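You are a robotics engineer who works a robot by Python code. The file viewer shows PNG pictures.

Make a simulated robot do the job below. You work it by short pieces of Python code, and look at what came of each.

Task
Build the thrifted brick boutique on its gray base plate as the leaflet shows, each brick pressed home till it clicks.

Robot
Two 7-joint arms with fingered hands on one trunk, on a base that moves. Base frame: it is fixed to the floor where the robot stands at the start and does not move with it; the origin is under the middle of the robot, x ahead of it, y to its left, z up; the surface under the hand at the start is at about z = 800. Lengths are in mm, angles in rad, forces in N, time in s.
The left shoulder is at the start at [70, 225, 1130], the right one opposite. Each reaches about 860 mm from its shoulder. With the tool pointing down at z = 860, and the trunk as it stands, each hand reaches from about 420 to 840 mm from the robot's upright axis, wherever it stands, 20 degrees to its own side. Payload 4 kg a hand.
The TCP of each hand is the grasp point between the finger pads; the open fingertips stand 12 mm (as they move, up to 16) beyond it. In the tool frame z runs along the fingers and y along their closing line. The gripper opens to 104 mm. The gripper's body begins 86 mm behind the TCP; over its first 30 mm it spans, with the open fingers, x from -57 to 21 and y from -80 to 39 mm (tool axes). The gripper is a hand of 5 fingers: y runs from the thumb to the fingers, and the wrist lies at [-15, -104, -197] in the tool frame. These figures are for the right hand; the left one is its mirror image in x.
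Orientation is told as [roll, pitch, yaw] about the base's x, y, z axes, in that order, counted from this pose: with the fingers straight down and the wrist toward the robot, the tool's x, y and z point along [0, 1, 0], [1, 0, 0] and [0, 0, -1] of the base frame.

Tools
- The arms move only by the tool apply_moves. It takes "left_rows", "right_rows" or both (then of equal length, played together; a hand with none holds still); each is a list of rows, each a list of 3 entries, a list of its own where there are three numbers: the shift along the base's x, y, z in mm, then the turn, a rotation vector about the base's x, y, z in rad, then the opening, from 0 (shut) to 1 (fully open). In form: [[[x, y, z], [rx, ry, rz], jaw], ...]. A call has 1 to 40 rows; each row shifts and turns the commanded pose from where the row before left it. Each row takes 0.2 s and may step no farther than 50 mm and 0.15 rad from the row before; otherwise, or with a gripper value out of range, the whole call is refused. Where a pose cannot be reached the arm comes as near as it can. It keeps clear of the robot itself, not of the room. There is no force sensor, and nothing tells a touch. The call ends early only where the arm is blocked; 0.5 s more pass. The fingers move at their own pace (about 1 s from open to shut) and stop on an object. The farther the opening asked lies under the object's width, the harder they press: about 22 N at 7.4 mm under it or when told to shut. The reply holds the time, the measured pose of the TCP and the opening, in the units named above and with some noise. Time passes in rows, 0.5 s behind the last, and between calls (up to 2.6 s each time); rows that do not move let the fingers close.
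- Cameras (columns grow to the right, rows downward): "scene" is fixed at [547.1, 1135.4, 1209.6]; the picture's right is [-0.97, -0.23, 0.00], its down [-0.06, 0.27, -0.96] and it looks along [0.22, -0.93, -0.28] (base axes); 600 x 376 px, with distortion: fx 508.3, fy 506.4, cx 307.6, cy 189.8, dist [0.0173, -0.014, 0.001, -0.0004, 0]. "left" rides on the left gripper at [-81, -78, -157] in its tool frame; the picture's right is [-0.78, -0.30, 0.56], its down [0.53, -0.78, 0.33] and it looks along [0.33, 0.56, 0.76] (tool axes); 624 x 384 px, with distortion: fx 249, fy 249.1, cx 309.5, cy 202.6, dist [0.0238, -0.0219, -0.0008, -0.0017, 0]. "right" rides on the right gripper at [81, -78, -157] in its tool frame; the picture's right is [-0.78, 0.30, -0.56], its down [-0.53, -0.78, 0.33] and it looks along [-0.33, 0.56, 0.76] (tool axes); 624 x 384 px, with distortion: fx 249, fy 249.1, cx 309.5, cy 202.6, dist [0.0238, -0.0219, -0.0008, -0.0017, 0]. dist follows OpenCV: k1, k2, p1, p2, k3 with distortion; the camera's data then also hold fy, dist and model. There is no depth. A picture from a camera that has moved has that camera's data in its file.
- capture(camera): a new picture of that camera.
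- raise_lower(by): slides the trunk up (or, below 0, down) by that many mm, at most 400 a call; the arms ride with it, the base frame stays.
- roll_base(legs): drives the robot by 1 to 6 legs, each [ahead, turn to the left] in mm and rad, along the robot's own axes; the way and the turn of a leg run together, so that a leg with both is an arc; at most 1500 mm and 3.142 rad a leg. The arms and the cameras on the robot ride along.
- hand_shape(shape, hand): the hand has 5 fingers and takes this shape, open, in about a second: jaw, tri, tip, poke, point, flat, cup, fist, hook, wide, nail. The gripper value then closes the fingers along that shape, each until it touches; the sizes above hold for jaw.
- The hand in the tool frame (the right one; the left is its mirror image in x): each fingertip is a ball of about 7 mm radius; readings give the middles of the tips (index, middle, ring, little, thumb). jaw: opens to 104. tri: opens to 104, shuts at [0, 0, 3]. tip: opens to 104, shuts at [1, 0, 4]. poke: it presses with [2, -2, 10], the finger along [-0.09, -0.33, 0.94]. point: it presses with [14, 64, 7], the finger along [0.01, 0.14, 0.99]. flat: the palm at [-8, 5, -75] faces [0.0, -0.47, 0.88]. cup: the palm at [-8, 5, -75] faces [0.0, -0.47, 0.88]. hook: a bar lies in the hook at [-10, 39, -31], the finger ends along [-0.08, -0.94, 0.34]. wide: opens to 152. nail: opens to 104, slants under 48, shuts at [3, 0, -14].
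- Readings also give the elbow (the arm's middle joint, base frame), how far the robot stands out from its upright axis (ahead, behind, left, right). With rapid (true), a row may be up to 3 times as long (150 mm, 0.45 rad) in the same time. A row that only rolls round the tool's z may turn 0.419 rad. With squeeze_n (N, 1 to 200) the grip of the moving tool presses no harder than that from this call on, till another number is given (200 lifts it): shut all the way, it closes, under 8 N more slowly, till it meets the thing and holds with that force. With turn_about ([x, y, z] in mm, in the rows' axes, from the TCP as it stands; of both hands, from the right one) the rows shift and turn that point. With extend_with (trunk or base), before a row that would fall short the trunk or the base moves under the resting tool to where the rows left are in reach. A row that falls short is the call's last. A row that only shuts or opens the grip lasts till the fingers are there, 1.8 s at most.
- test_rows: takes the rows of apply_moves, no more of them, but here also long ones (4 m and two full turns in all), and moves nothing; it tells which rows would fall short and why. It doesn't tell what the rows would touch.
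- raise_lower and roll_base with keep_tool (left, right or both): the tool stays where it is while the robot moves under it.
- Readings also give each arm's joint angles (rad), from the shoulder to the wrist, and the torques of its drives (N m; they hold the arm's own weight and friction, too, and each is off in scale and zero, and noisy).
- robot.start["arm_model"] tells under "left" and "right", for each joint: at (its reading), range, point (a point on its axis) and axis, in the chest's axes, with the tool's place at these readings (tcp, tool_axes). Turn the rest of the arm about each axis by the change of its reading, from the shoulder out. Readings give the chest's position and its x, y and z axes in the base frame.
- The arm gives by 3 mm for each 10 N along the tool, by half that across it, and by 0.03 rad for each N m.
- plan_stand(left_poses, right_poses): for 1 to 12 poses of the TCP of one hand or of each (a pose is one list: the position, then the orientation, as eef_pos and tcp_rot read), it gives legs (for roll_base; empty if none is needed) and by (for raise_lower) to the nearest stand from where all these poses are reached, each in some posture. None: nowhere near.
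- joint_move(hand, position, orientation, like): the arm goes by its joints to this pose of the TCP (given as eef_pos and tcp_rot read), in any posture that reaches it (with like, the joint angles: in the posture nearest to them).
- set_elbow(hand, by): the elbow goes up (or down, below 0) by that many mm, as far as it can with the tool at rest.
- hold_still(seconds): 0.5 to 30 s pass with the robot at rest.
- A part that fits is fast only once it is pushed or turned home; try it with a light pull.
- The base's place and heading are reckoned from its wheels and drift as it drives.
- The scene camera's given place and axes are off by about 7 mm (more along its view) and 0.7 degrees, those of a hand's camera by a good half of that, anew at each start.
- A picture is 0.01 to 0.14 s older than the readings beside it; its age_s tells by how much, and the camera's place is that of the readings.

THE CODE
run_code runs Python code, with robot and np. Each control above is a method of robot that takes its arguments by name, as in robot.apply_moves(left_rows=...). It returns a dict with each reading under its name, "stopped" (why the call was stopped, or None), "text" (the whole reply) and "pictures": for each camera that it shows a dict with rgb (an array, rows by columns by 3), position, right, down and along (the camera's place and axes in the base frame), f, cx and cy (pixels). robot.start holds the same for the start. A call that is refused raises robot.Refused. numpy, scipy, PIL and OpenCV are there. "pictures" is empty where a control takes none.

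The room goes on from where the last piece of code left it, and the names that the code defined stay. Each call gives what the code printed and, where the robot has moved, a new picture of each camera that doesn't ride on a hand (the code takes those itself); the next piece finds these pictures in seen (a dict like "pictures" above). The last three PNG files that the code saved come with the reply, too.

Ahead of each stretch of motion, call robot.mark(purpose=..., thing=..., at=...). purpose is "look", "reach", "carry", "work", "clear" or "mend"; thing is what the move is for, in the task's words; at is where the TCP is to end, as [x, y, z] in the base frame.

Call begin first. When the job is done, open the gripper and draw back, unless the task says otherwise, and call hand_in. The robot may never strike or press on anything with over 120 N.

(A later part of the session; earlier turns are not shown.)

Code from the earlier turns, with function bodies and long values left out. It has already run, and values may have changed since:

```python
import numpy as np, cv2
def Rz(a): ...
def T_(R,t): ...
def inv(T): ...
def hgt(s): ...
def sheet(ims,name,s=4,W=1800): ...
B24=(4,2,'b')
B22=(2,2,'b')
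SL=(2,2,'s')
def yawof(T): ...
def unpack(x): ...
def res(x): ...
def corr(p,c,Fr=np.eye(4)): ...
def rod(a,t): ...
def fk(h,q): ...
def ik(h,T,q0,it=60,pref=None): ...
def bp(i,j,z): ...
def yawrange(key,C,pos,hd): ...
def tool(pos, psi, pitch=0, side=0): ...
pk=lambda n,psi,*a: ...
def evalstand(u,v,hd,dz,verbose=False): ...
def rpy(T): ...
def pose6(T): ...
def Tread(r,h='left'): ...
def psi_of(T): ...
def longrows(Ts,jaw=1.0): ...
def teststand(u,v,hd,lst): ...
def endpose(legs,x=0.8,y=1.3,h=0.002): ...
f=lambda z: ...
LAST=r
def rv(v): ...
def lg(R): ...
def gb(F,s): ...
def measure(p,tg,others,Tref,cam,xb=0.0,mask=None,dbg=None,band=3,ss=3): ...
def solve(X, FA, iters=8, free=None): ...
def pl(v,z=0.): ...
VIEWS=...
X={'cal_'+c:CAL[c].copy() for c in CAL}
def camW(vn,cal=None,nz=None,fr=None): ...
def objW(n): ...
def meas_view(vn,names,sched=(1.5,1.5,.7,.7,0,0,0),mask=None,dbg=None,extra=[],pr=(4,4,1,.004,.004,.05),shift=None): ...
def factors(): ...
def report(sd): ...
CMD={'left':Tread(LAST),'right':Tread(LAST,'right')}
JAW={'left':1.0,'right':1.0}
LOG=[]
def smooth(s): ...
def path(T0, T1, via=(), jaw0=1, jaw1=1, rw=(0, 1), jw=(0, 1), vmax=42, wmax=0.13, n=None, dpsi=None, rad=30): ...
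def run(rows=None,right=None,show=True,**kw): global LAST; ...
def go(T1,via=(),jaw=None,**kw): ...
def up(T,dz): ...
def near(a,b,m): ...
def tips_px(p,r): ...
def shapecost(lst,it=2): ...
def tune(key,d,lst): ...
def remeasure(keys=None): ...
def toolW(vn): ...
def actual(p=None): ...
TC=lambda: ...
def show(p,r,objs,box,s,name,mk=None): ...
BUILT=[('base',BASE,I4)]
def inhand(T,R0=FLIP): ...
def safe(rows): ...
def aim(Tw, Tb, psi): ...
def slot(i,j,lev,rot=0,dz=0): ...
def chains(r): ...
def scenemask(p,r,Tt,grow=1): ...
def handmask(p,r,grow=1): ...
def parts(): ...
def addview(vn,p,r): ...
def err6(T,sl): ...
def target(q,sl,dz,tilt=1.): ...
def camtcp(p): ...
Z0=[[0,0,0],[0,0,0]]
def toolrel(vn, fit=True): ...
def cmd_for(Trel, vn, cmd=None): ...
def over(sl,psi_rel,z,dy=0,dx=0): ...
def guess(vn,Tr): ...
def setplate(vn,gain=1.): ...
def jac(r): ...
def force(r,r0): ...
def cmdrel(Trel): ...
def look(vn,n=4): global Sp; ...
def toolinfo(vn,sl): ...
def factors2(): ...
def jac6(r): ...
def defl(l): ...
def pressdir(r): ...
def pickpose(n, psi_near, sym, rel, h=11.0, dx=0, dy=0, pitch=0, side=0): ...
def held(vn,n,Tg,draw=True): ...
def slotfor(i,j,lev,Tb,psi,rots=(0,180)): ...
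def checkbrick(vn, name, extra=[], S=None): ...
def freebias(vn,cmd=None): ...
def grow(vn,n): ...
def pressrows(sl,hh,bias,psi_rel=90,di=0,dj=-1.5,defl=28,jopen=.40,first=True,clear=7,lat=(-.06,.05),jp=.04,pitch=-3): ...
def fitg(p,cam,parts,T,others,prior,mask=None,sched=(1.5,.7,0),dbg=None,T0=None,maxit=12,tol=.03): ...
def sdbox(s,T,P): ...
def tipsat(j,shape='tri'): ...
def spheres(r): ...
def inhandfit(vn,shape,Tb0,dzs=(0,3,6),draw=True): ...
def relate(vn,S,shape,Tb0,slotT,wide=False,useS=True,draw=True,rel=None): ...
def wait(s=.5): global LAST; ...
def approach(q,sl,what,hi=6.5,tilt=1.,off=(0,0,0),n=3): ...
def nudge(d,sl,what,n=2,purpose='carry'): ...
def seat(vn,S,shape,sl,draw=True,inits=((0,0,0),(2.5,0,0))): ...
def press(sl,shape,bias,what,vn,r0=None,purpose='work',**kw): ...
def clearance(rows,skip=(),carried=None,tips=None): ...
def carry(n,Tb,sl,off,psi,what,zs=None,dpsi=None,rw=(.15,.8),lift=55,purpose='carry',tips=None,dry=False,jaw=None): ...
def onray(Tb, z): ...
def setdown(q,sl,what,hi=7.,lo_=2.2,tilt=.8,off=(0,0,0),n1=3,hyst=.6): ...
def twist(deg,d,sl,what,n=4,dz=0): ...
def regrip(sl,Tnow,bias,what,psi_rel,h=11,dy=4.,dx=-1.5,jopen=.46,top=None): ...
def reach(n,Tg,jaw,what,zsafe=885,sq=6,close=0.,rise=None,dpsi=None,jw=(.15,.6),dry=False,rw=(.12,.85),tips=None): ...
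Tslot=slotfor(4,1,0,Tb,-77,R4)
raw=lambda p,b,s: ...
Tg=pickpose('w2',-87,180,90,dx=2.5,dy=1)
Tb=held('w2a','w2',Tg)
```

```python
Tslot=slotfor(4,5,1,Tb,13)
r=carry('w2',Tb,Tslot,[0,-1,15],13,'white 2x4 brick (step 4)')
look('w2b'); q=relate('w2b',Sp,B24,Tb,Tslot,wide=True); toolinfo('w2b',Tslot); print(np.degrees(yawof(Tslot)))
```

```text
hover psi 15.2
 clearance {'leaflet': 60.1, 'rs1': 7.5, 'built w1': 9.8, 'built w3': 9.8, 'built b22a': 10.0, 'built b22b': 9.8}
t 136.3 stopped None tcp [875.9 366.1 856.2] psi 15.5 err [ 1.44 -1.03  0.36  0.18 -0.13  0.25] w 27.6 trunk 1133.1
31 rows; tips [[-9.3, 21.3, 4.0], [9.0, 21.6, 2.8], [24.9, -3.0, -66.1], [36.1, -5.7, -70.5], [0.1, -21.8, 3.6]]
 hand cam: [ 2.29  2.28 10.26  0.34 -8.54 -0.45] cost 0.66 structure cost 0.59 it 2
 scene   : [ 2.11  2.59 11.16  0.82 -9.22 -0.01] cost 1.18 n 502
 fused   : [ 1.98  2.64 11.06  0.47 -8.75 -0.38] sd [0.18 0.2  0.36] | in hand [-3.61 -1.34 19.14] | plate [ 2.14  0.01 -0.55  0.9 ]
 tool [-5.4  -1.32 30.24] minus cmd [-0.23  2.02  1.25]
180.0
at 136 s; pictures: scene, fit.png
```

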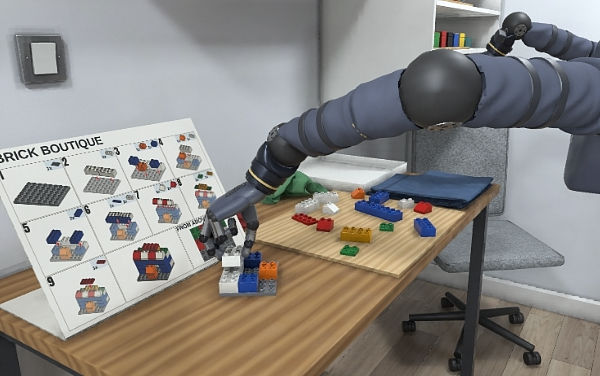

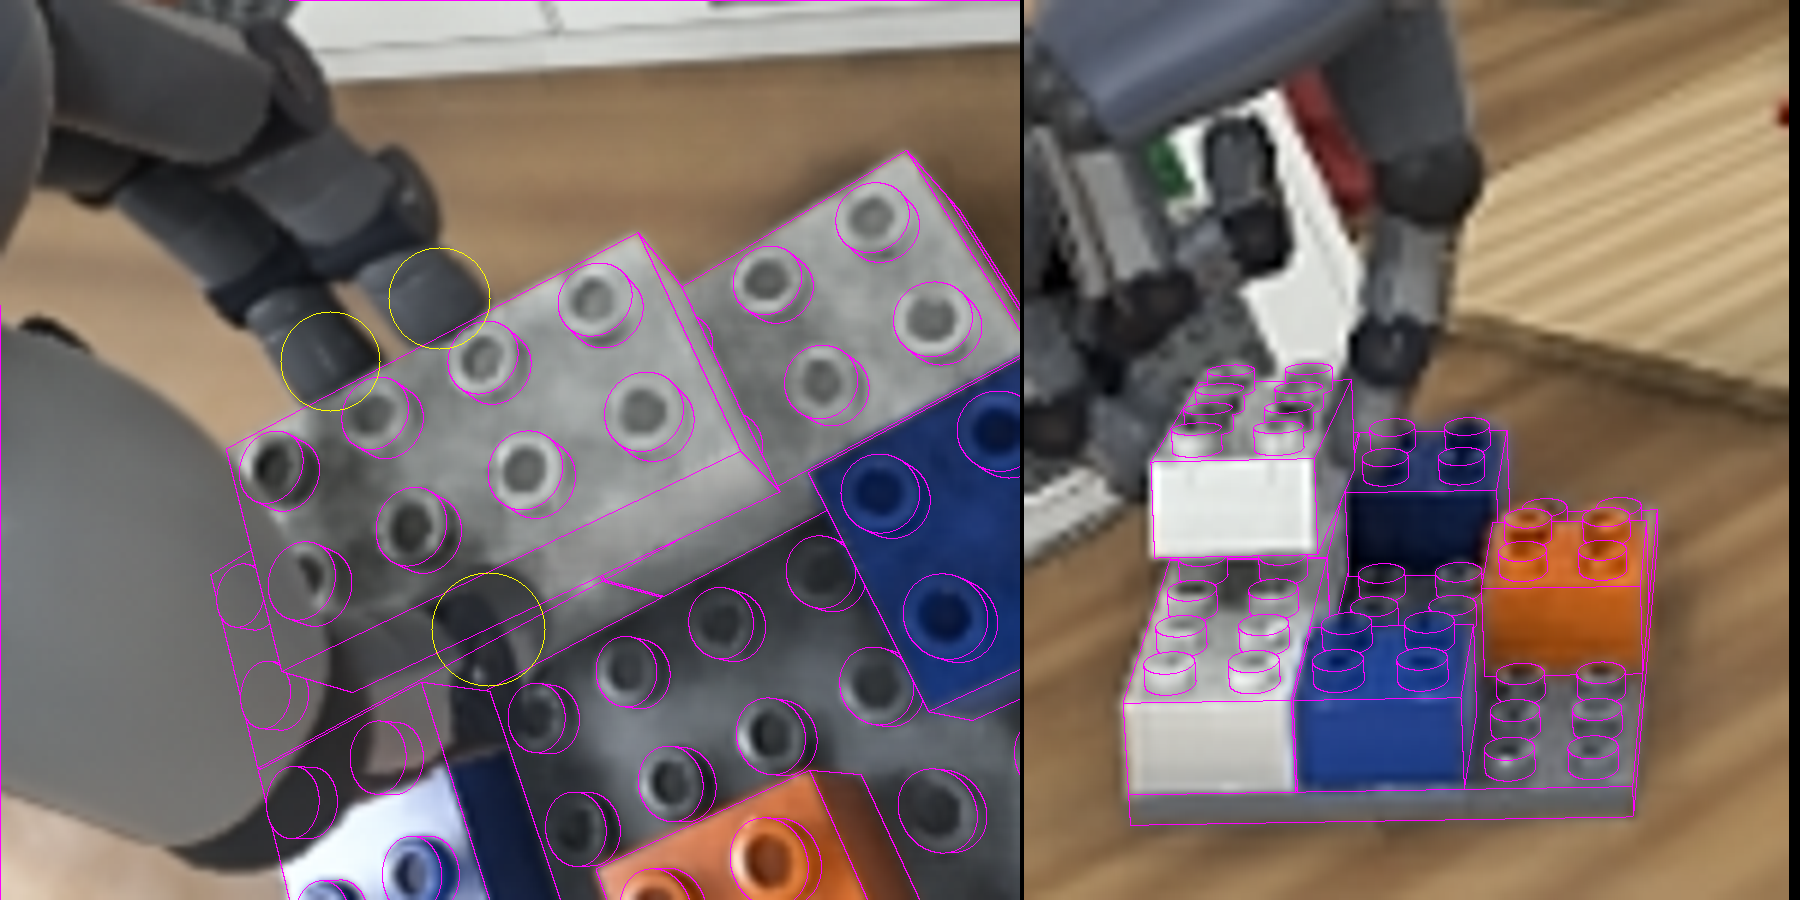

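```python
setplate('w2b',.5)
r=setdown(q,Tslot,'white 2x4 brick (step 4)',tilt=.9,lo_=2.6)
look('w2c'); q=relate('w2c',Sp,B24,q['Tb'],Tslot,wide=True); toolinfo('w2c',Tslot)
```

```text
t 137.5 stopped None tcp [878.4 367.6 847.8] psi 16.0 err [ 1.12 -1.27  1.06  0.2  -0.31  0.46] w 27.7 trunk 1133.1
 hand cam: [ 0.08 -1.58  3.71 -0.56 -0.34  0.91] cost 0.52 structure cost 0.54 it 1
 scene   : [ 0.09 -1.68  3.92 -0.45 -1.14  1.94] cost 1.23 n 503
 fused   : [ 0.04 -1.49  3.94 -0.51 -0.51  0.99] sd [0.15 0.19 0.37] | in hand [-3.97 -0.8  19.39] | plate [ 0.61  1.23 -0.7   0.43]
 tool [-6.43  1.98 22.68] minus cmd [0.06 1.3  2.79]
at 138 s; pictures: scene, fit.png
```

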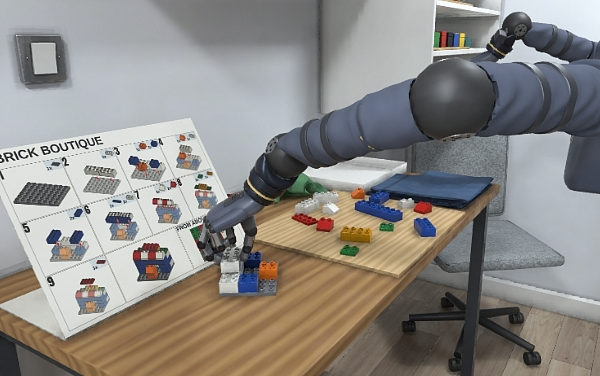

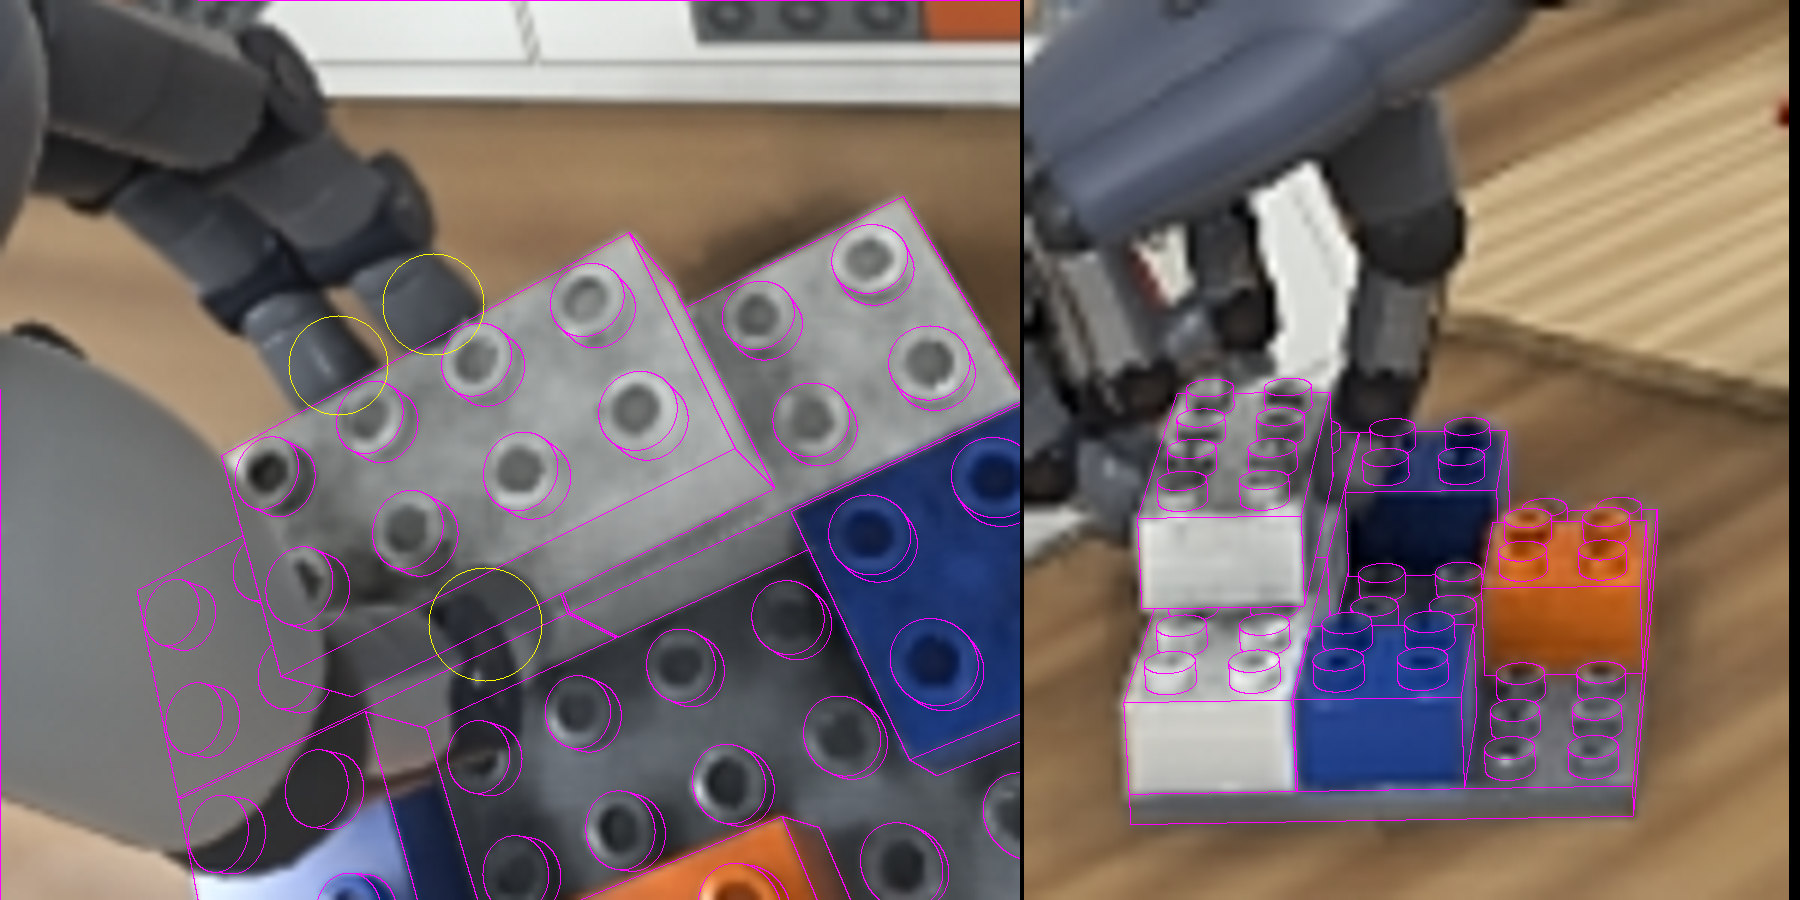

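```python
def adjust(q,sl,what,hyst=.4,dz=-.4,n=2,gy=1.,purpose='carry',e=None):
    e=q['e'] if e is None else e; Wb=objW('base'); c=(Wb@q['T'])[:3,3]; d=-np.array(e[:2]); d=d+hyst*np.tanh(d/.8)*(np.abs(d)>.35)
    a=-np.radians(e[5])*gy; T0=CMD['left']; T1=T0.copy(); T1[:3,:3]=Rz(a)@T0[:3,:3]
    arm=(Wb@q['T']@inv(q['Tb']))[:3,3]-c; T1[:3,3]+=Rz(a)@arm-arm+(Wb@sl)[:3,:3]@np.r_[d,dz]; j=JAW['left']
    robot.mark(purpose=purpose,thing=what,at=T1[:3,3].tolist()); return run(path(T0,T1,jaw0=j,jaw1=j,n=n))
r=adjust(q,Tslot,'white 2x4 brick (step 4)')
look('w2d'); q=relate('w2d',Sp,B24,None,Tslot,rel=[up(Tslot,3.3)]); toolinfo('w2d',Tslot)
```

```text
t 138.3 stopped None tcp [875.9 368.5 848.9] psi 14.9 err [ 0.32  0.12  2.56  0.02 -0.3   0.3 ] w 28.2 trunk 1133.1
 hand cam: [ 0.3  -0.74  2.66 -0.87  0.05 -0.2 ] cost 0.55 structure cost 0.53 it 1
 scene   : [ 0.25 -0.6   3.34 -1.49 -0.41  0.69] cost 1.27 n 512
 fused   : [ 0.15 -0.5   3.23 -0.93 -0.07 -0.13] sd [0.16 0.21 0.37] | in hand [-4.27 -0.32 19.27] | plate [0.62 0.56 0.34 0.5 ]
 tool [-6.91  0.68 21.78] minus cmd [0.37 1.93 2.29]
at 138 s; pictures: scene, fit.png
```

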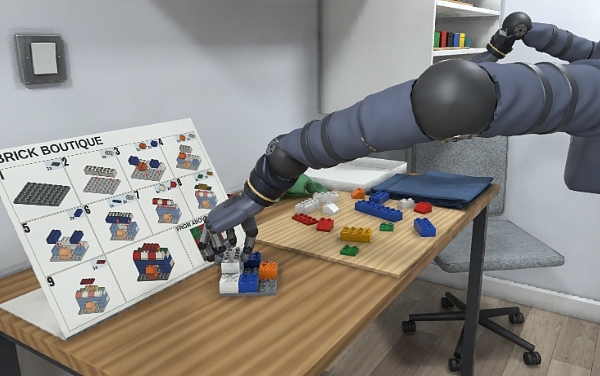

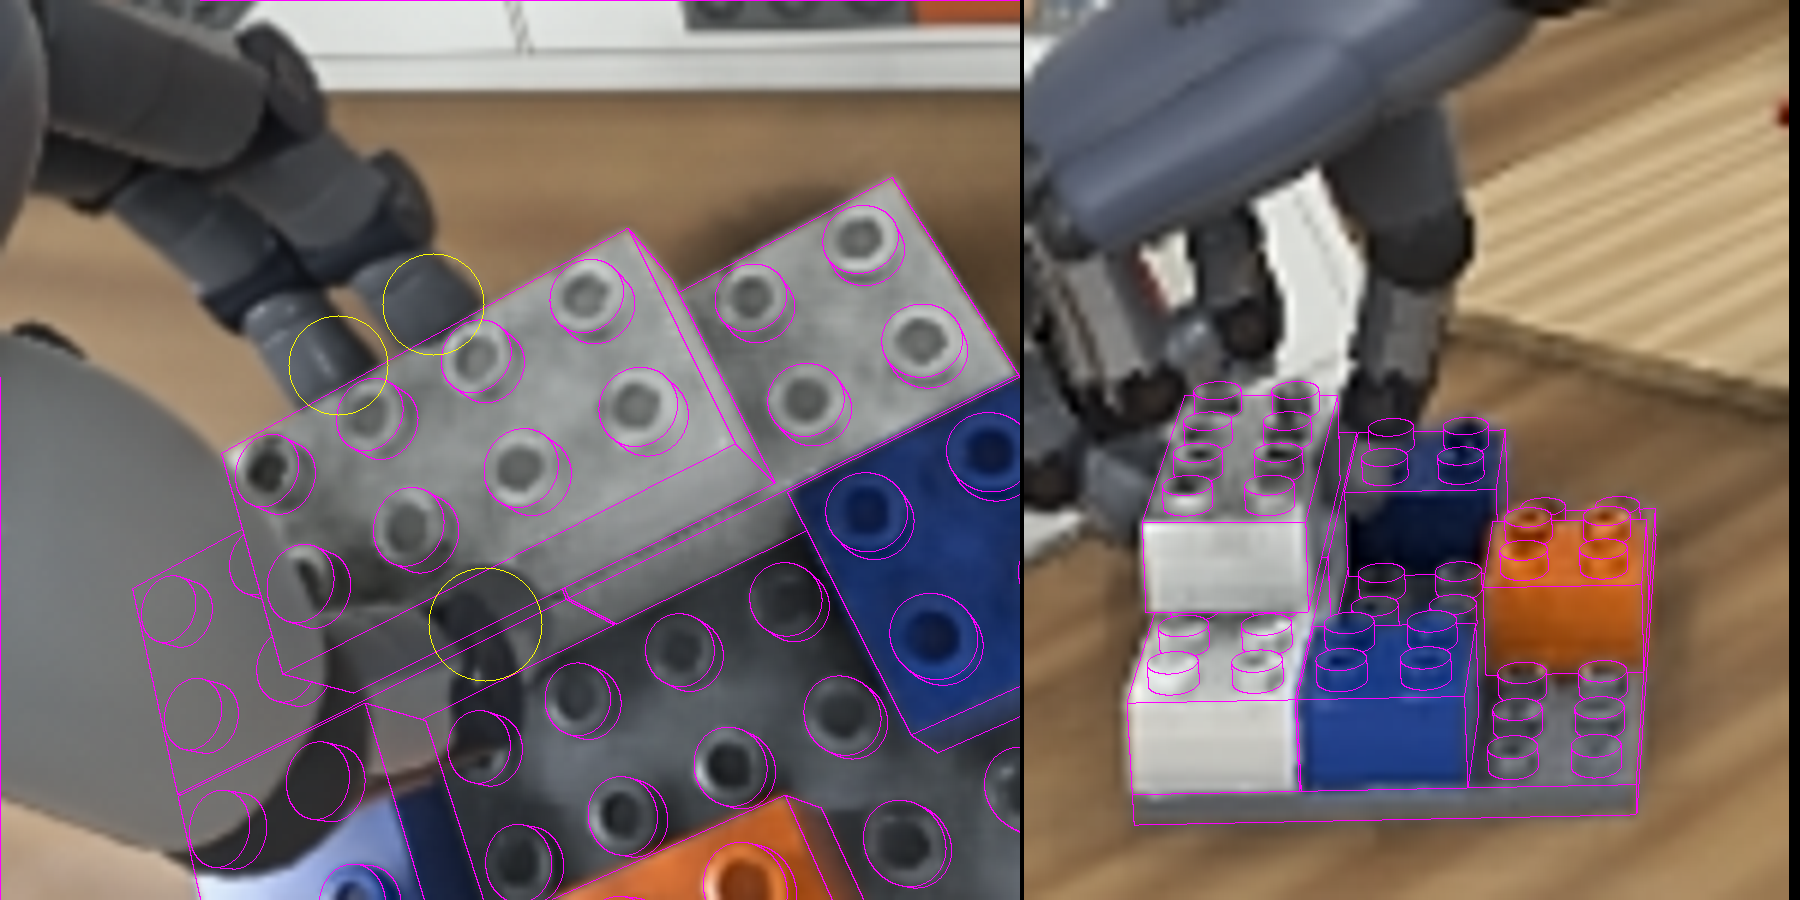

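```python
setplate('w2d',.5); bias=np.array([.2,1.8,1.3])
e=press(Tslot,B24,bias,'white 2x4 brick (step 4)','w2e',di=-1,dj=0)
```

```text
t 142.8 stopped None tcp [878.3 361.2 859.4] psi 15.1 err [ 3.07 -2.73 29.38  0.18 -1.77  0.1 ] w 3.8 trunk 1130.7
 tips [[-8.3, 6.5, 3.4], [9.4, 7.8, 3.3]] [-0.4, -5.0, 0.5] force [-5.23  4.28 39.96]
 seat (hand cam): z -2.12 tilt 1.5 2.0 corners [-1.43 -0.62 -3.63 -2.82] cost 0.40 n 2500 structure 0.63 plate [ 0.59 -1.94  0.85  0.43]
 seat (scene)   : z -0.85 tilt 0.2 -1.5 n 556
 tool [-0.06  0.67 32.34] minus cmd [ 2.77 -0.33 29.17]
at 143 s; pictures: scene, fit.png
```

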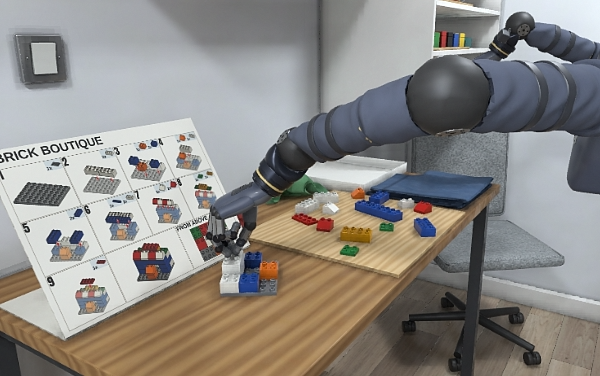

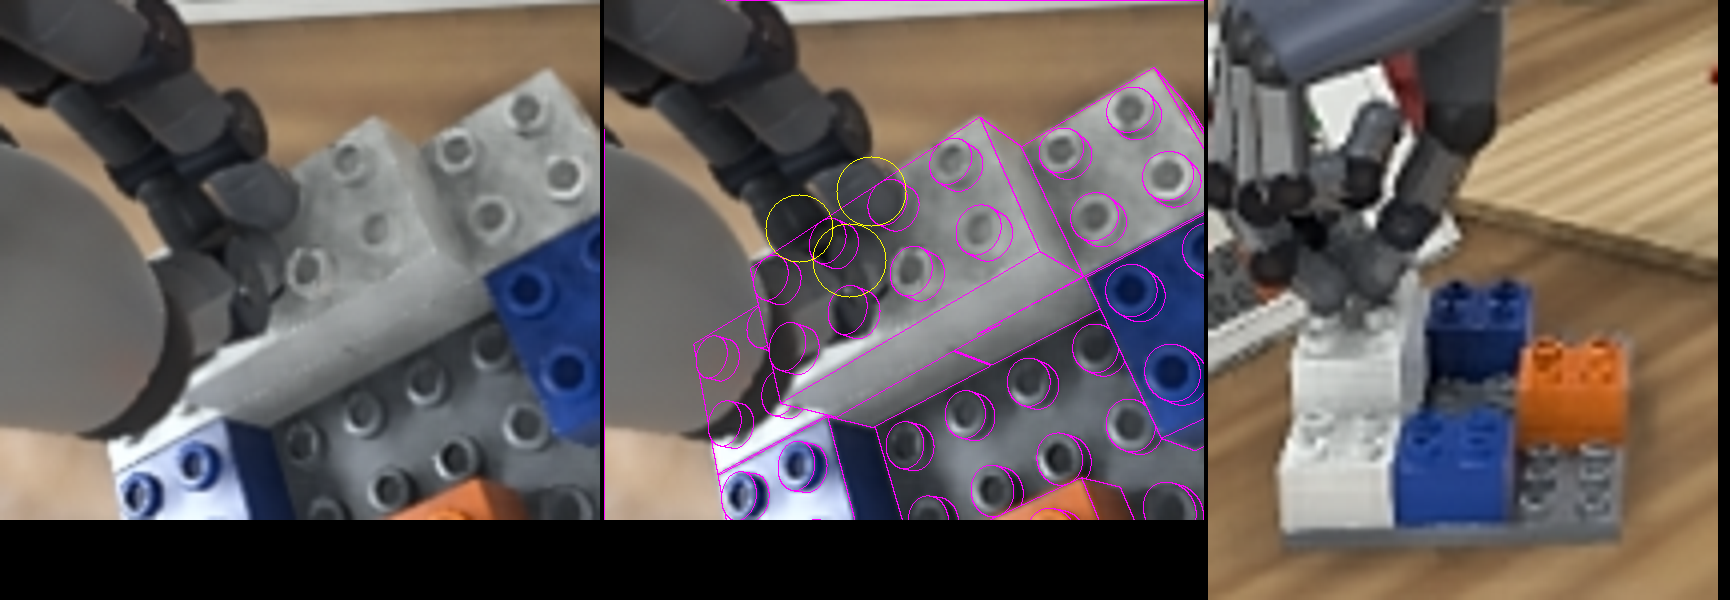

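```python
BUILT.append(('w2',B24,Tslot)); setplate('w2e',.3); print(X['o_base'])
Tg=pickpose('os',-70,180,0,h=10,dx=-3.5,dy=2); print(psi_of(Tg))
r=reach('os',Tg,.47,'orange slope (step 4)',zsafe=912,sq=7)
Tb=held('osa','os',Tg)
```

```text
[846.11 354.83  -1.31]
-69.00453039638599
 clearance {'leaflet': 76.3}
t 149.7 stopped None tcp [ 734.3 -172.2  820.7] psi -68.9 err [ 2.78  1.32 -1.56 -0.23 -0.21  0.14] w 26.6 trunk 1127.5
25 rows; tips [[-8.4, 18.9, 4.6], [8.7, 19.0, 3.5], [24.5, -6.4, -60.1], [35.8, -8.7, -65.8], [0.1, -23.0, 3.5]]
 in hand [ 0.05 -1.67 12.01] turn [ 0.27 -0.15 -0.41] planned [ 3.5 -2.  13.3] cost 0.27
at 150 s; pictures: scene, fit.png
```

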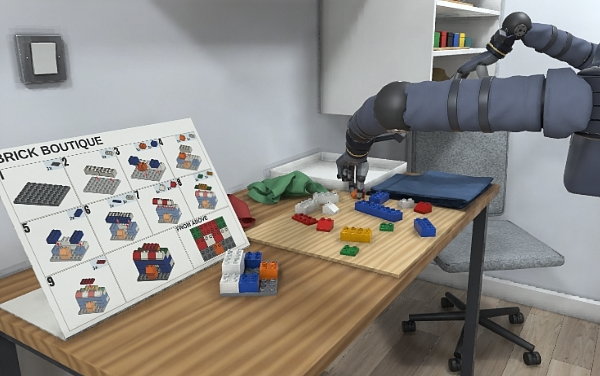

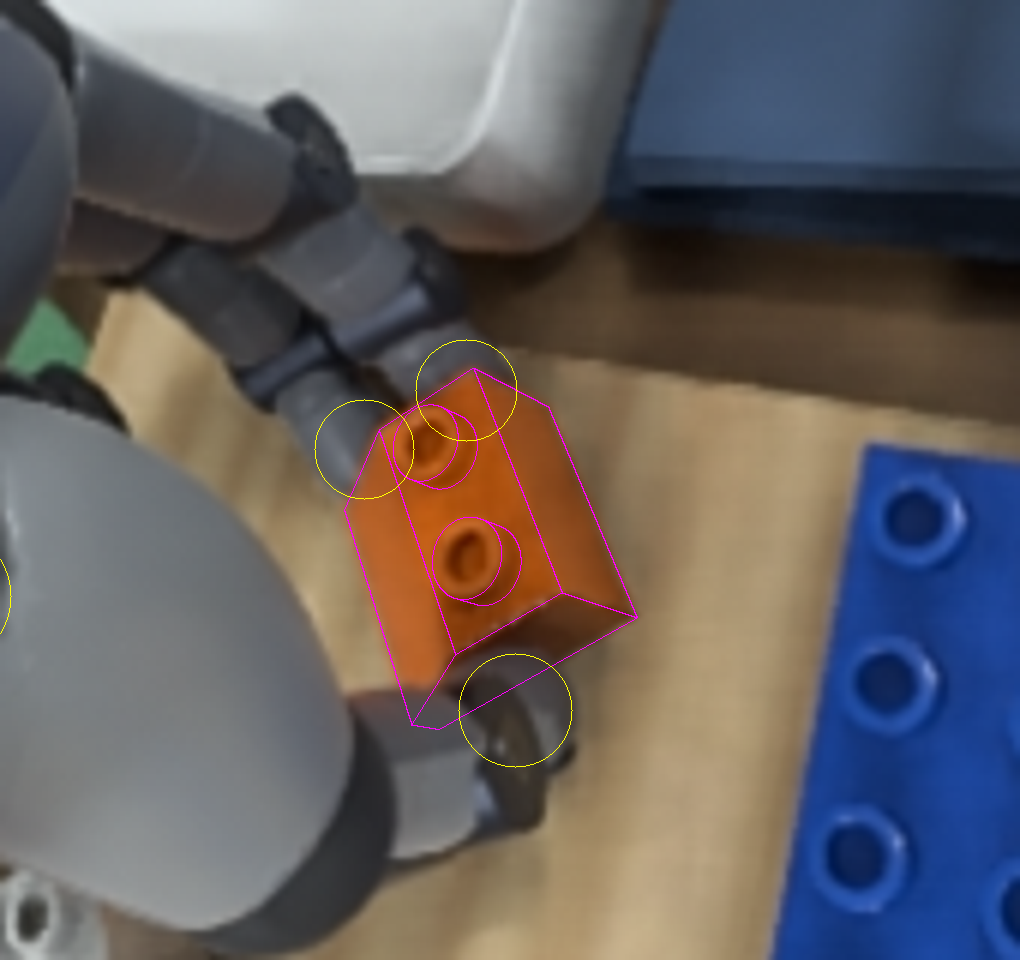

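```python
for L_ in LOG:
    r_=L_['r']; print(r_['t'],'jaw %.2f'%L_['jaw'],'w',r_['left_gripper_width'],np.array(r_['left_fingertips'])[[0,1,4]][:,1:].ravel().tolist(), np.round(r_['left_eef_pos']).tolist())
print(LAST['text'])
```

```text
9.5 jaw 0.52 w 53.3 [33.6, 3.9, 34.5, 4.0, -34.2, 2.6] [604.0, 163.0, 868.0]
11.8 jaw 0.20 w 21.7 [16.2, 3.0, 16.7, 3.5, -17.9, 2.1] [608.0, 164.0, 824.0]
17.0 jaw 0.20 w 21.1 [18.0, 4.2, 16.8, 4.6, -21.4, 3.6] [820.0, 347.0, 893.0]
24.4 jaw 0.20 w 21.1 [18.0, 4.2, 16.8, 4.6, -21.4, 3.6] [872.0, 391.0, 849.0]
25.8 jaw 0.20 w 21.2 [18.0, 4.2, 16.8, 4.6, -21.4, 3.6] [872.0, 389.0, 831.0]
26.9 jaw 0.20 w 22.3 [18.3, 3.6, 18.4, 3.4, -21.4, 3.6] [873.0, 391.0, 826.0]
31.8 jaw 0.00 w 0.0 [4.7, 3.8, 1.1, 3.3, -0.1, 2.3] [872.0, 390.0, 843.0]
33.8 jaw 0.00 w 0.0 [4.7, 3.8, 0.7, 3.6, -0.1, 0.1] [868.0, 389.0, 842.0]
34.7 jaw 0.00 w 0.0 [4.8, 3.0, 0.1, 3.4, -0.1, 0.1] [869.0, 387.0, 842.0]
35.5 jaw 0.00 w 0.0 [3.7, 1.8, 0.9, 3.1, -0.2, 1.8] [869.0, 386.0, 841.0]
36.7 jaw 0.00 w 0.0 [5.0, 3.6, -0.3, 3.6, 0.1, 2.6] [859.0, 390.0, 849.0]
38.8 jaw 0.00 w 0.0 [5.0, 3.6, -0.3, 3.4, 0.4, 2.2] [859.0, 388.0, 840.0]
44.7 jaw 0.00 w 21.5 [15.2, 4.7, 18.4, 3.9, -22.2, 3.4] [709.0, 41.0, 824.0]
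53.0 jaw 0.00 w 17.0 [13.9, 4.8, 16.5, 3.8, -21.2, 2.7] [887.0, 322.0, 839.0]
54.5 jaw 0.00 w 17.0 [13.9, 4.8, 16.5, 3.8, -21.2, 2.7] [887.0, 327.0, 823.0]
59.6 jaw 0.00 w 0.0 [-1.5, 3.6, -5.2, -0.2, -6.2, 1.7] [879.0, 324.0, 838.0]
62.5 jaw 0.04 w 7.7 [9.0, 3.2, 5.6, 2.2, -10.2, 3.5] [883.0, 327.0, 839.0]
71.6 jaw 0.24 w 25.8 [17.8, 3.5, 17.7, 4.0, -19.5, 2.8] [609.0, 239.0, 824.0]
72.7 jaw 0.24 w 21.7 [17.2, 4.3, 17.2, 3.2, -20.9, 3.4] [608.0, 238.0, 869.0]
74.9 jaw 0.24 w 21.4 [16.7, 4.1, 16.9, 4.5, -20.9, 3.4] [824.0, 400.0, 841.0]
76.3 jaw 0.24 w 21.4 [16.7, 4.1, 16.9, 4.5, -20.9, 3.4] [833.0, 396.0, 832.0]
77.4 jaw 0.24 w 21.4 [16.7, 4.1, 16.9, 4.5, -20.9, 3.4] [836.0, 397.0, 828.0]
78.1 jaw 0.24 w 21.7 [16.7, 4.1, 17.5, 4.0, -22.0, 2.3] [833.0, 398.0, 829.0]
82.4 jaw 0.04 w 5.4 [1.6, -0.5, 3.9, 1.2, -5.9, 2.8] [834.0, 396.0, 837.0]
86.5 jaw 0.00 w 17.3 [13.5, 5.4, 15.3, 5.2, -23.6, 4.6] [862.0, 128.0, 824.0]
91.1 jaw 0.00 w 18.1 [14.5, 4.2, 14.6, 3.7, -21.3, 2.8] [854.0, 303.0, 836.0]
92.7 jaw 0.00 w 17.9 [13.1, 5.2, 14.6, 3.7, -21.7, 3.1] [859.0, 304.0, 826.0]
97.3 jaw 0.05 w 5.5 [5.1, 1.8, 8.2, 2.7, -5.4, 0.7] [856.0, 309.0, 843.0]
98.6 jaw 0.05 w 5.4 [13.8, 5.3, 9.6, 4.8, -8.5, 2.2] [858.0, 306.0, 844.0]
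102.5 jaw 0.00 w 27.8 [18.7, 4.5, 20.1, 3.9, -23.9, 2.2] [857.0, 307.0, 826.0]
107.4 jaw 0.04 w 2.7 [5.3, 2.4, 7.7, 2.8, -9.9, 3.5] [856.0, 310.0, 840.0]
113.6 jaw 0.00 w 15.7 [15.8, 5.4, 16.0, 4.8, -22.0, 4.2] [510.0, -41.0, 826.0]
118.5 jaw 0.00 w 17.1 [14.4, 3.4, 14.9, 3.9, -21.3, 2.6] [818.0, 344.0, 836.0]
119.8 jaw 0.00 w 17.1 [14.4, 3.4, 14.9, 3.9, -21.3, 2.6] [817.0, 346.0, 826.0]
120.3 jaw 0.00 w 17.1 [14.4, 3.4, 14.9, 3.9, -21.3, 2.6] [819.0, 345.0, 826.0]
120.7 jaw 0.00 w 17.1 [14.4, 3.4, 14.9, 3.9, -21.3, 2.6] [818.0, 344.0, 827.0]
125.6 jaw 0.04 w 4.7 [4.8, 1.7, 4.9, 2.2, -8.7, 2.4] [815.0, 346.0, 839.0]
129.8 jaw 0.00 w 27.5 [21.3, 4.0, 22.1, 4.2, -21.2, 3.4] [803.0, 151.0, 825.0]
136.3 jaw 0.00 w 27.6 [21.3, 4.0, 21.6, 2.8, -21.8, 3.6] [876.0, 366.0, 856.0]
137.5 jaw 0.00 w 27.7 [21.3, 4.0, 21.6, 4.2, -20.9, 3.4] [878.0, 368.0, 848.0]
138.3 jaw 0.00 w 28.2 [21.3, 4.0, 21.6, 4.2, -20.9, 3.4] [876.0, 368.0, 849.0]
142.8 jaw 0.04 w 3.8 [6.5, 3.4, 7.8, 3.3, -5.0, 0.5] [878.0, 361.0, 859.0]
149.7 jaw 0.00 w 26.6 [18.9, 4.6, 19.0, 3.5, -23.0, 3.5] [734.0, -172.0, 821.0]
t: 149.7
left_eef_pos: [734.3, -172.2, 820.7]
left_tcp_rot: [0.002, -0.005, -1.202]
left_gripper_width: 26.6
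left_shape: tri
left_fingertips: [[-8.4, 18.9, 4.6], [8.7, 19.0, 3.5], [24.5, -6.4, -60.1], [35.8, -8.7, -65.8], [0.1, -23.0, 3.5]]
left_joint angles: [1.511, 0.072, -1.855, 1.045, 1.59, -0.644, 0.117]
left_joint torques: [20.45, -0.23, 6.07, -1.03, -0.11, 0.73, -0.02]
left_elbow: [599.6, 209.1, 1102.7]
right_eef_pos: [448.1, -383.3, 1057.8]
right_tcp_rot: [0.0, 0.0, -0.304]
right_gripper_width: 103.6
right_shape: jaw
right_fingertips: [[5.9, 58.4, 3.0], [-11.3, 59.0, 4.1], [-28.5, 58.9, -0.6], [-43.6, 56.8, -18.4], [0.2, -59.0, 2.2]]
right_joint angles: [1.307, 1.581, -0.846, 2.173, -1.67, 1.414, -2.539]
right_joint torques: [7.81, 4.3, 7.84, -0.12, -0.28, -0.44, 0.19]
right_elbow: [66.1, -444.8, 1137.3]
left joints allow a turn about the tool's z of: [0.698, -1.396]
trunk travel left (down, up): [-625.0, 315.0]
robot x, y, heading: [152.6, 110.3, -0.306]
stands out: [702.0, 270.0, 308.0, 622.0]
chest position: [152.3, 109.7, 1127.5]
chest axes: [[0.9544, -0.2986, -0.0002], [0.2986, 0.9544, 0.0002], [0.0001, -0.0003, 1.0]]
at 150 s; pictures: none, as the robot has not moved
```

```python
robot.mark(purpose='reach',thing='orange slope (step 4)',at=Tg[:3,3].tolist())
r=run([Z0+[0.]],squeeze_n=12); print(r['left_fingertips'])
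Tb=held('osb','os',Tg)
```

```text
t 150.3 stopped None tcp [ 734.4 -172.   820.7] psi -68.9 err [ 2.88  1.52 -1.56 -0.23 -0.21  0.14] w 25.7 trunk 1127.5
[[-8.5, 18.0, 3.6], [8.7, 19.0, 3.5], [25.1, -6.6, -63.6], [35.6, -6.8, -68.8], [0.1, -23.0, 3.5]]
 in hand [ 0.1  -1.97 11.96] turn [-0.09  0.03  0.38] planned [ 3.5 -2.  13.3] cost 0.27
at 150 s; pictures: scene, fit.png
```

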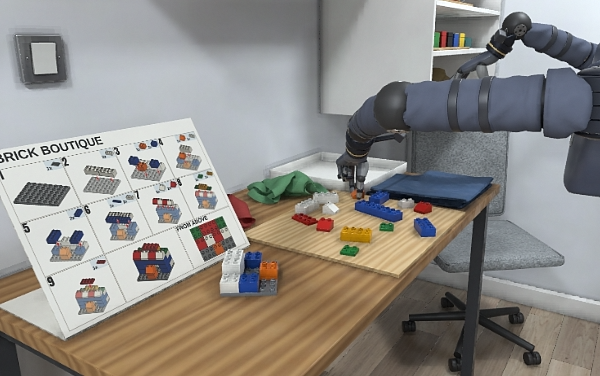

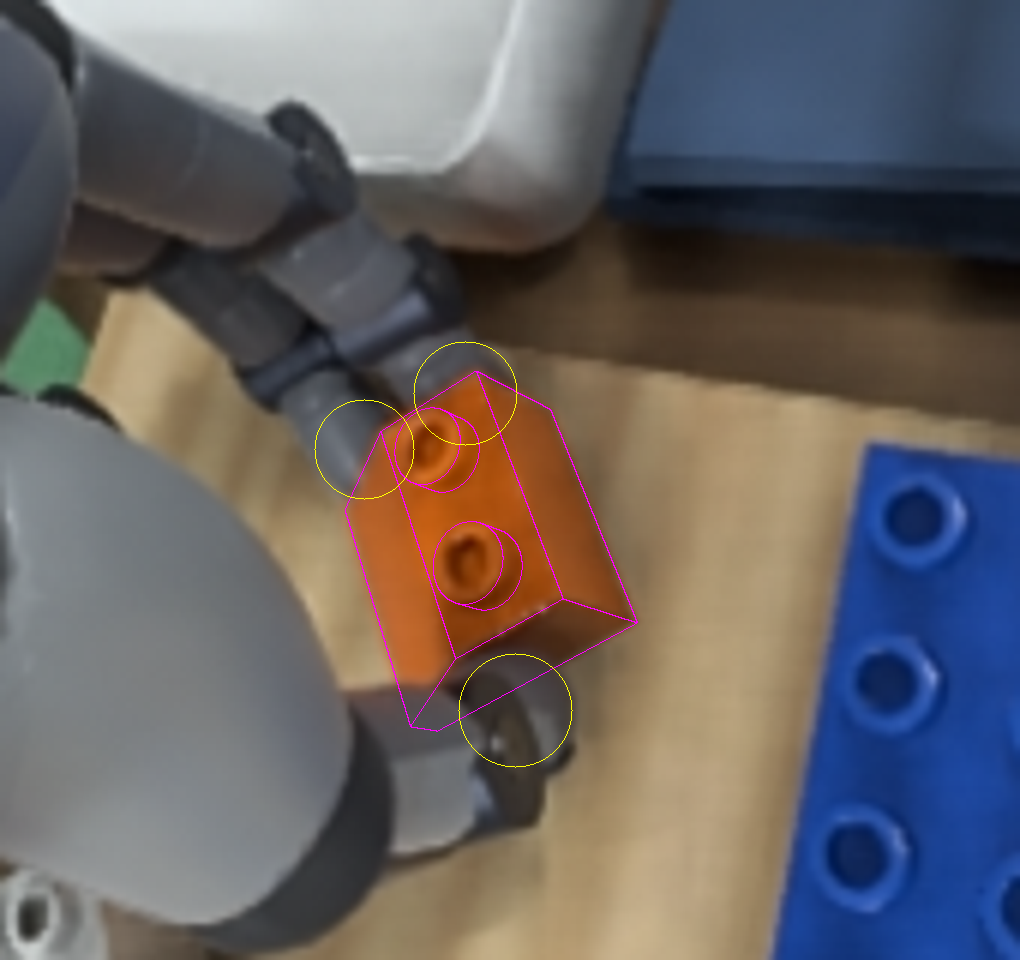

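```python
Tslot=slot(4,1,1,0)
r=carry('os',Tb,Tslot,[0,-1,15],103,'orange slope (step 4)',rw=(.1,.88))
look('osc'); q=relate('osc',Sp,SL,Tb,Tslot,wide=True); toolinfo('osc',Tslot); print(r['left_joint angles'])
```

```text
hover psi 105.5
 clearance {'leaflet': 93.8, 'built o22': 9.8}
Traceback (most recent call last):
  File "code89", line 2, in <module>
    r=carry('os',Tb,Tslot,[0,-1,15],103,'orange slope (step 4)',rw=(.1,.88))
  File "code61", line 10, in carry
    c=clearance([[a,b,.25] for a,b,_ in rows],skip=(n,),carried=(SH[n],Tb),tips=tips or LAST); safe(rows)
                                                                                               ~~~~^^^^^^
  File "code28", line 4, in safe
    t=robot.test_rows(left_rows=rows)['text']
      ~~~~~~~~~~~~~~~^^^^^^^^^^^^^^^^
Refused: the rows must be a list of 1 to 40 entries
at 150 s; pictures: none, as the robot has not moved
```

```python
def path2(T0,T1,via=(),jaw0=1,jaw1=1,rw=(0,1),jw=(0,1),vmax=42,wmax=.14,dpsi=None,rad=30,ramp=2.5,n=None):
    if n: return path_old(T0,T1,via,jaw0,jaw1,rw,jw,vmax,wmax,n,dpsi,rad)
    M=400; fine=path_old(T0,T1,via,jaw0,jaw1,rw,jw,vmax,wmax,M,dpsi,rad); Ts=[T0]; js=[jaw0]
    for d,w,j in fine: Ts.append(T_(rv(w)@Ts[-1][:3,:3],Ts[-1][:3,3]+d)); js.append(j)
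    c=np.r_[0,np.cumsum([((np.linalg.norm(d)/vmax)**4+(np.linalg.norm(w)/wmax)**4)**.25+1e-9 for d,w,j in fine])]
    N=int(np.ceil(c[-1]+ramp-.5)); 
    while True:
        t=np.arange(N)+.5; v=np.minimum(1,np.minimum(t,N-t)/ramp+.08)
        if v.sum()>=c[-1]: break
        N+=1
    s=np.r_[0,np.cumsum(v)]/v.sum()*c[-1]; out=[]; jo=[]
    for x in s:
        f=np.interp(x,c,np.arange(M+1)); k=min(int(f),M-1); f-=k; d,w,j=fine[k]
        out.append(T_(rv(np.array(w)*f)@Ts[k][:3,:3],Ts[k][:3,3]+np.array(d)*f)); jo.append(js[k]+(js[k+1]-js[k])*f)
    rows=longrows(out)
    for r_,j in zip(rows,jo[1:]): r_[2]=float(np.clip(j,0,1))
    return rows
path_old=path; path=path2
r=carry('os',Tb,Tslot,[0,-1,15],103,'orange slope (step 4)',rw=(.08,.88))
look('osc'); q=relate('osc',Sp,SL,Tb,Tslot,wide=True); toolinfo('osc',Tslot); print(r['left_joint angles'])
```

```text
hover psi 105.5
 clearance {'leaflet': 93.8, 'built o22': 9.8}
t 156.7 stopped None tcp [816.8 345.9 853. ] psi 105.7 err [ 2.82 -0.83 -0.01  0.08  0.24  0.19] w 23.2 trunk 1128.2
30 rows; tips [[-8.5, 17.7, 3.1], [8.7, 19.0, 3.5], [25.0, -5.0, -65.4], [36.8, -4.8, -71.1], [1.5, -22.7, 3.2]]
 hand cam: [-1.63 -1.31 13.54 -1.13  1.2  -1.02] cost 0.42 structure cost 0.63 it 1
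 fused   : [-1.72 -1.39 13.38 -1.13  1.23 -1.04] sd [0.44 0.46 0.98] | in hand [ 1.57 -0.78 14.61] | plate [0.97 1.1  0.28 0.35]
 tool [-2.47  0.27 27.98] minus cmd [1.03 2.27 1.83]
[1.724, 0.698, -2.128, 1.187, 1.52, -1.749, 2.58]
at 157 s; pictures: scene, fit.png
```

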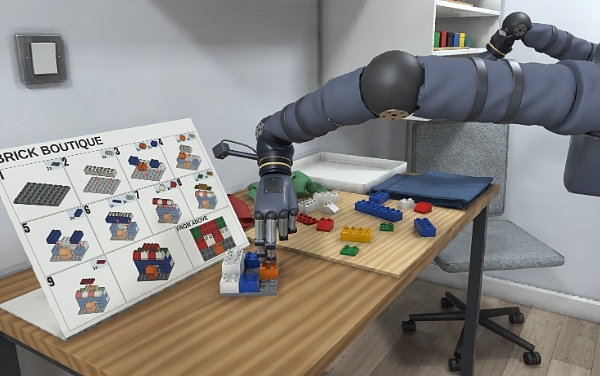

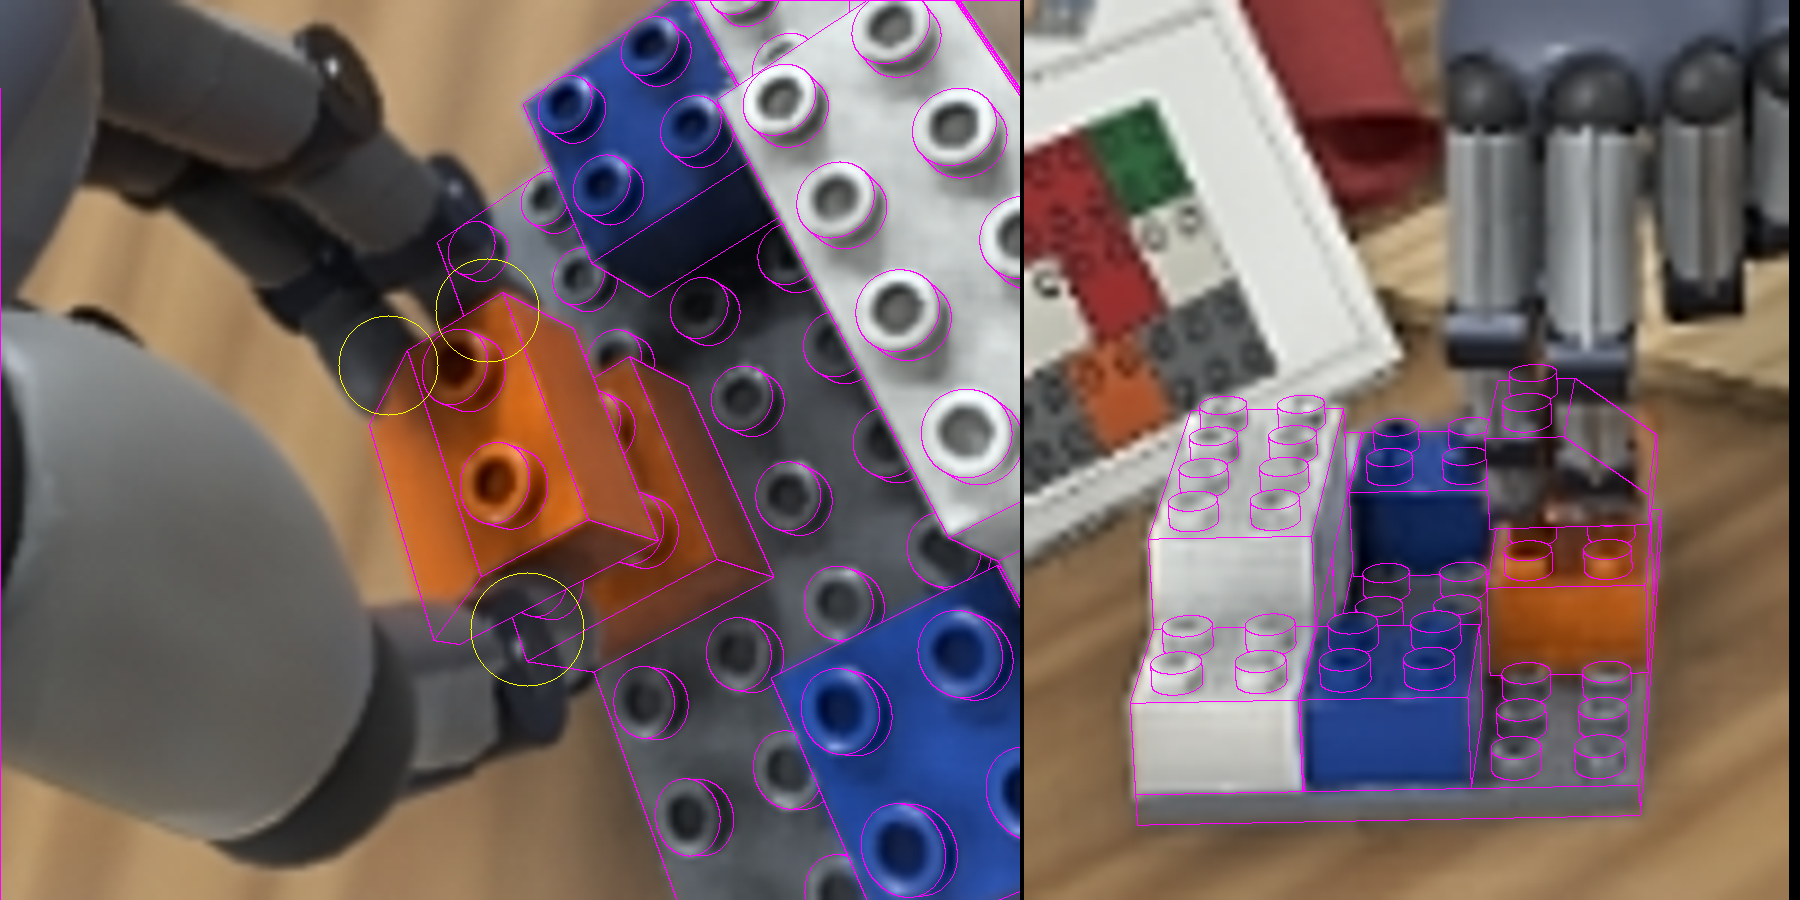

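```python
bx=(280,200,370,300)
sheet([raw(VIEWS['osb']['p'],bx,8),raw(VIEWS['osc']['p'],bx,8)],'fit.png',1,W=1730)
checkbrick('osc','w2',[(SL,q['Cs']@q['T'])]); checkbrick('osc','o22',[(SL,q['Cs']@q['T'])])
def atdepth(q,z,sl):
    Tb=onray(q['Tb'],z); T=q['T']@inv(q['Tb'])@Tb; print(' at depth',z,err6(T,sl),Tb[:3,3]); return dict(T=T,Tb=Tb,Cs=q['Cs'],e=err6(T,sl))
q2=atdepth(q,12.3,Tslot)
```

```text
check w2 [ 0.14  0.2  -0.14  0.44 -0.12 -0.08] n 5262
 check o22 [-0.07  0.    0.2  -0.63  0.11 -0.11] n 1235
 at depth 12.3 [-0.7  -0.28 15.68 -1.13  1.23 -1.04] [ 0.48 -1.8  12.3 ]
at 157 s; pictures: fit.png
```

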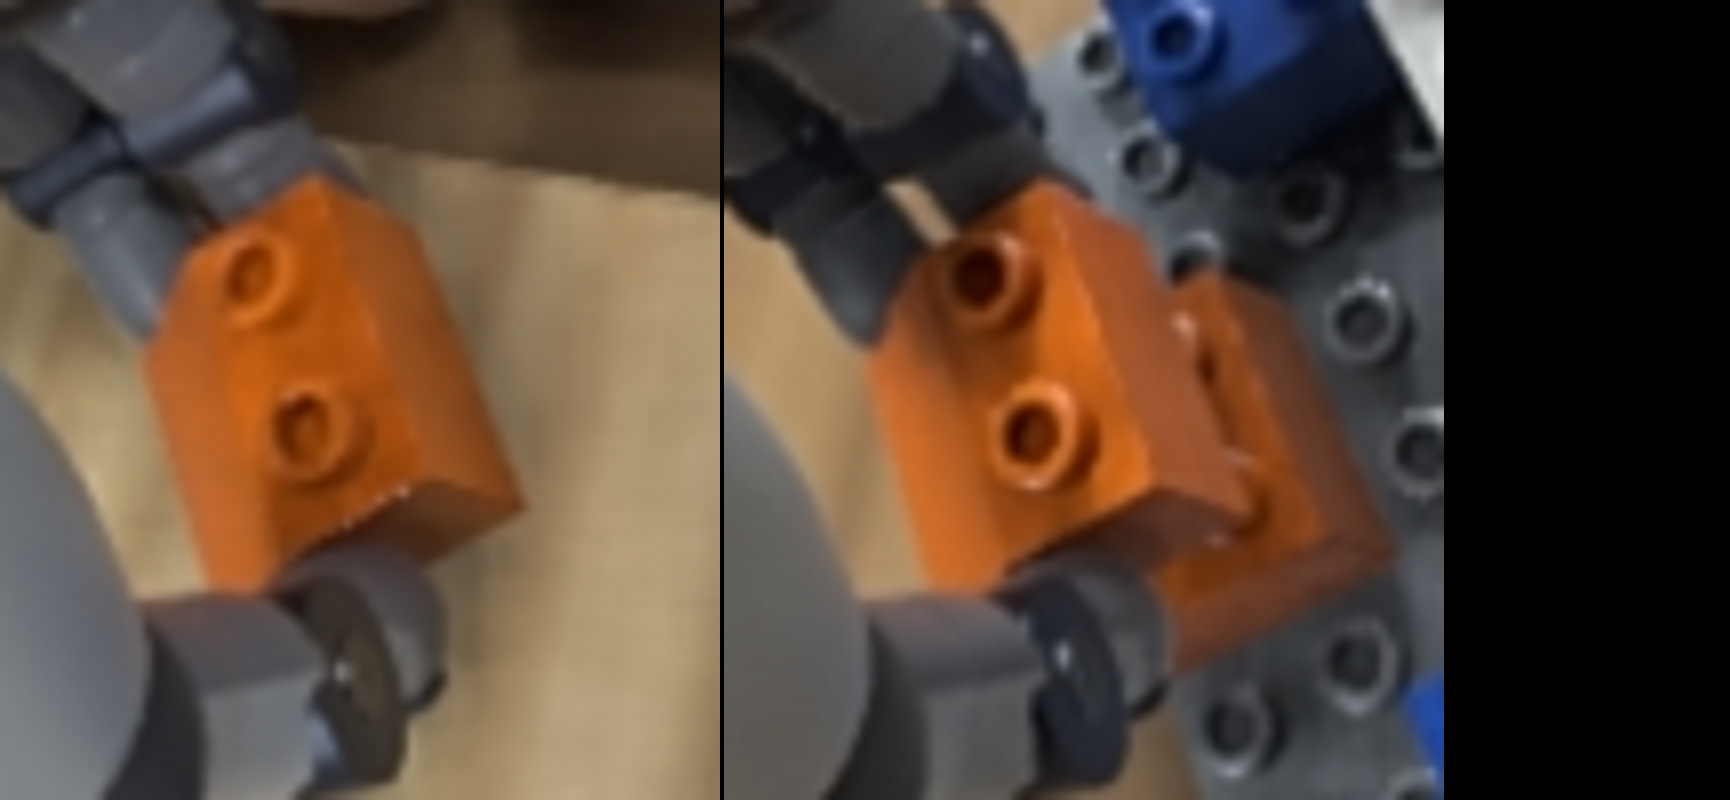

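```python
q2=atdepth(q,12.5,Tslot)
r=setdown(q2,Tslot,'orange slope (step 4)',lo_=2.0)
look('osd'); q=relate('osd',Sp,SL,q2['Tb'],Tslot); toolinfo('osd',Tslot); q2=atdepth(q,12.5,Tslot)
```

```text
at depth 12.5 [-0.79 -0.38 15.48 -1.13  1.23 -1.04] [ 0.57 -1.71 12.5 ]
t 158.0 stopped None tcp [815.9 347.9 841.4] psi 106.3 err [ 1.46  1.95  1.9   0.38  0.3  -0.16] w 22.7 trunk 1128.3
 hand cam: [-1.28 -1.08  1.5  -0.25  0.46  0.22] cost 0.39 structure cost 0.63 it 1
 fused   : [-1.3  -1.1   1.47 -0.25  0.46  0.22] sd [0.49 0.48 0.99] | in hand [ 1.02 -1.48 13.53] | plate [1.01 1.02 0.93 0.54]
 tool [-2.94 -0.24 14.99] minus cmd [-0.05  3.38  2.34]
 at depth 12.5 [-0.87 -0.62  2.51 -0.25  0.46  0.22] [ 0.53 -1.93 12.5 ]
at 158 s; pictures: scene, fit.png
```

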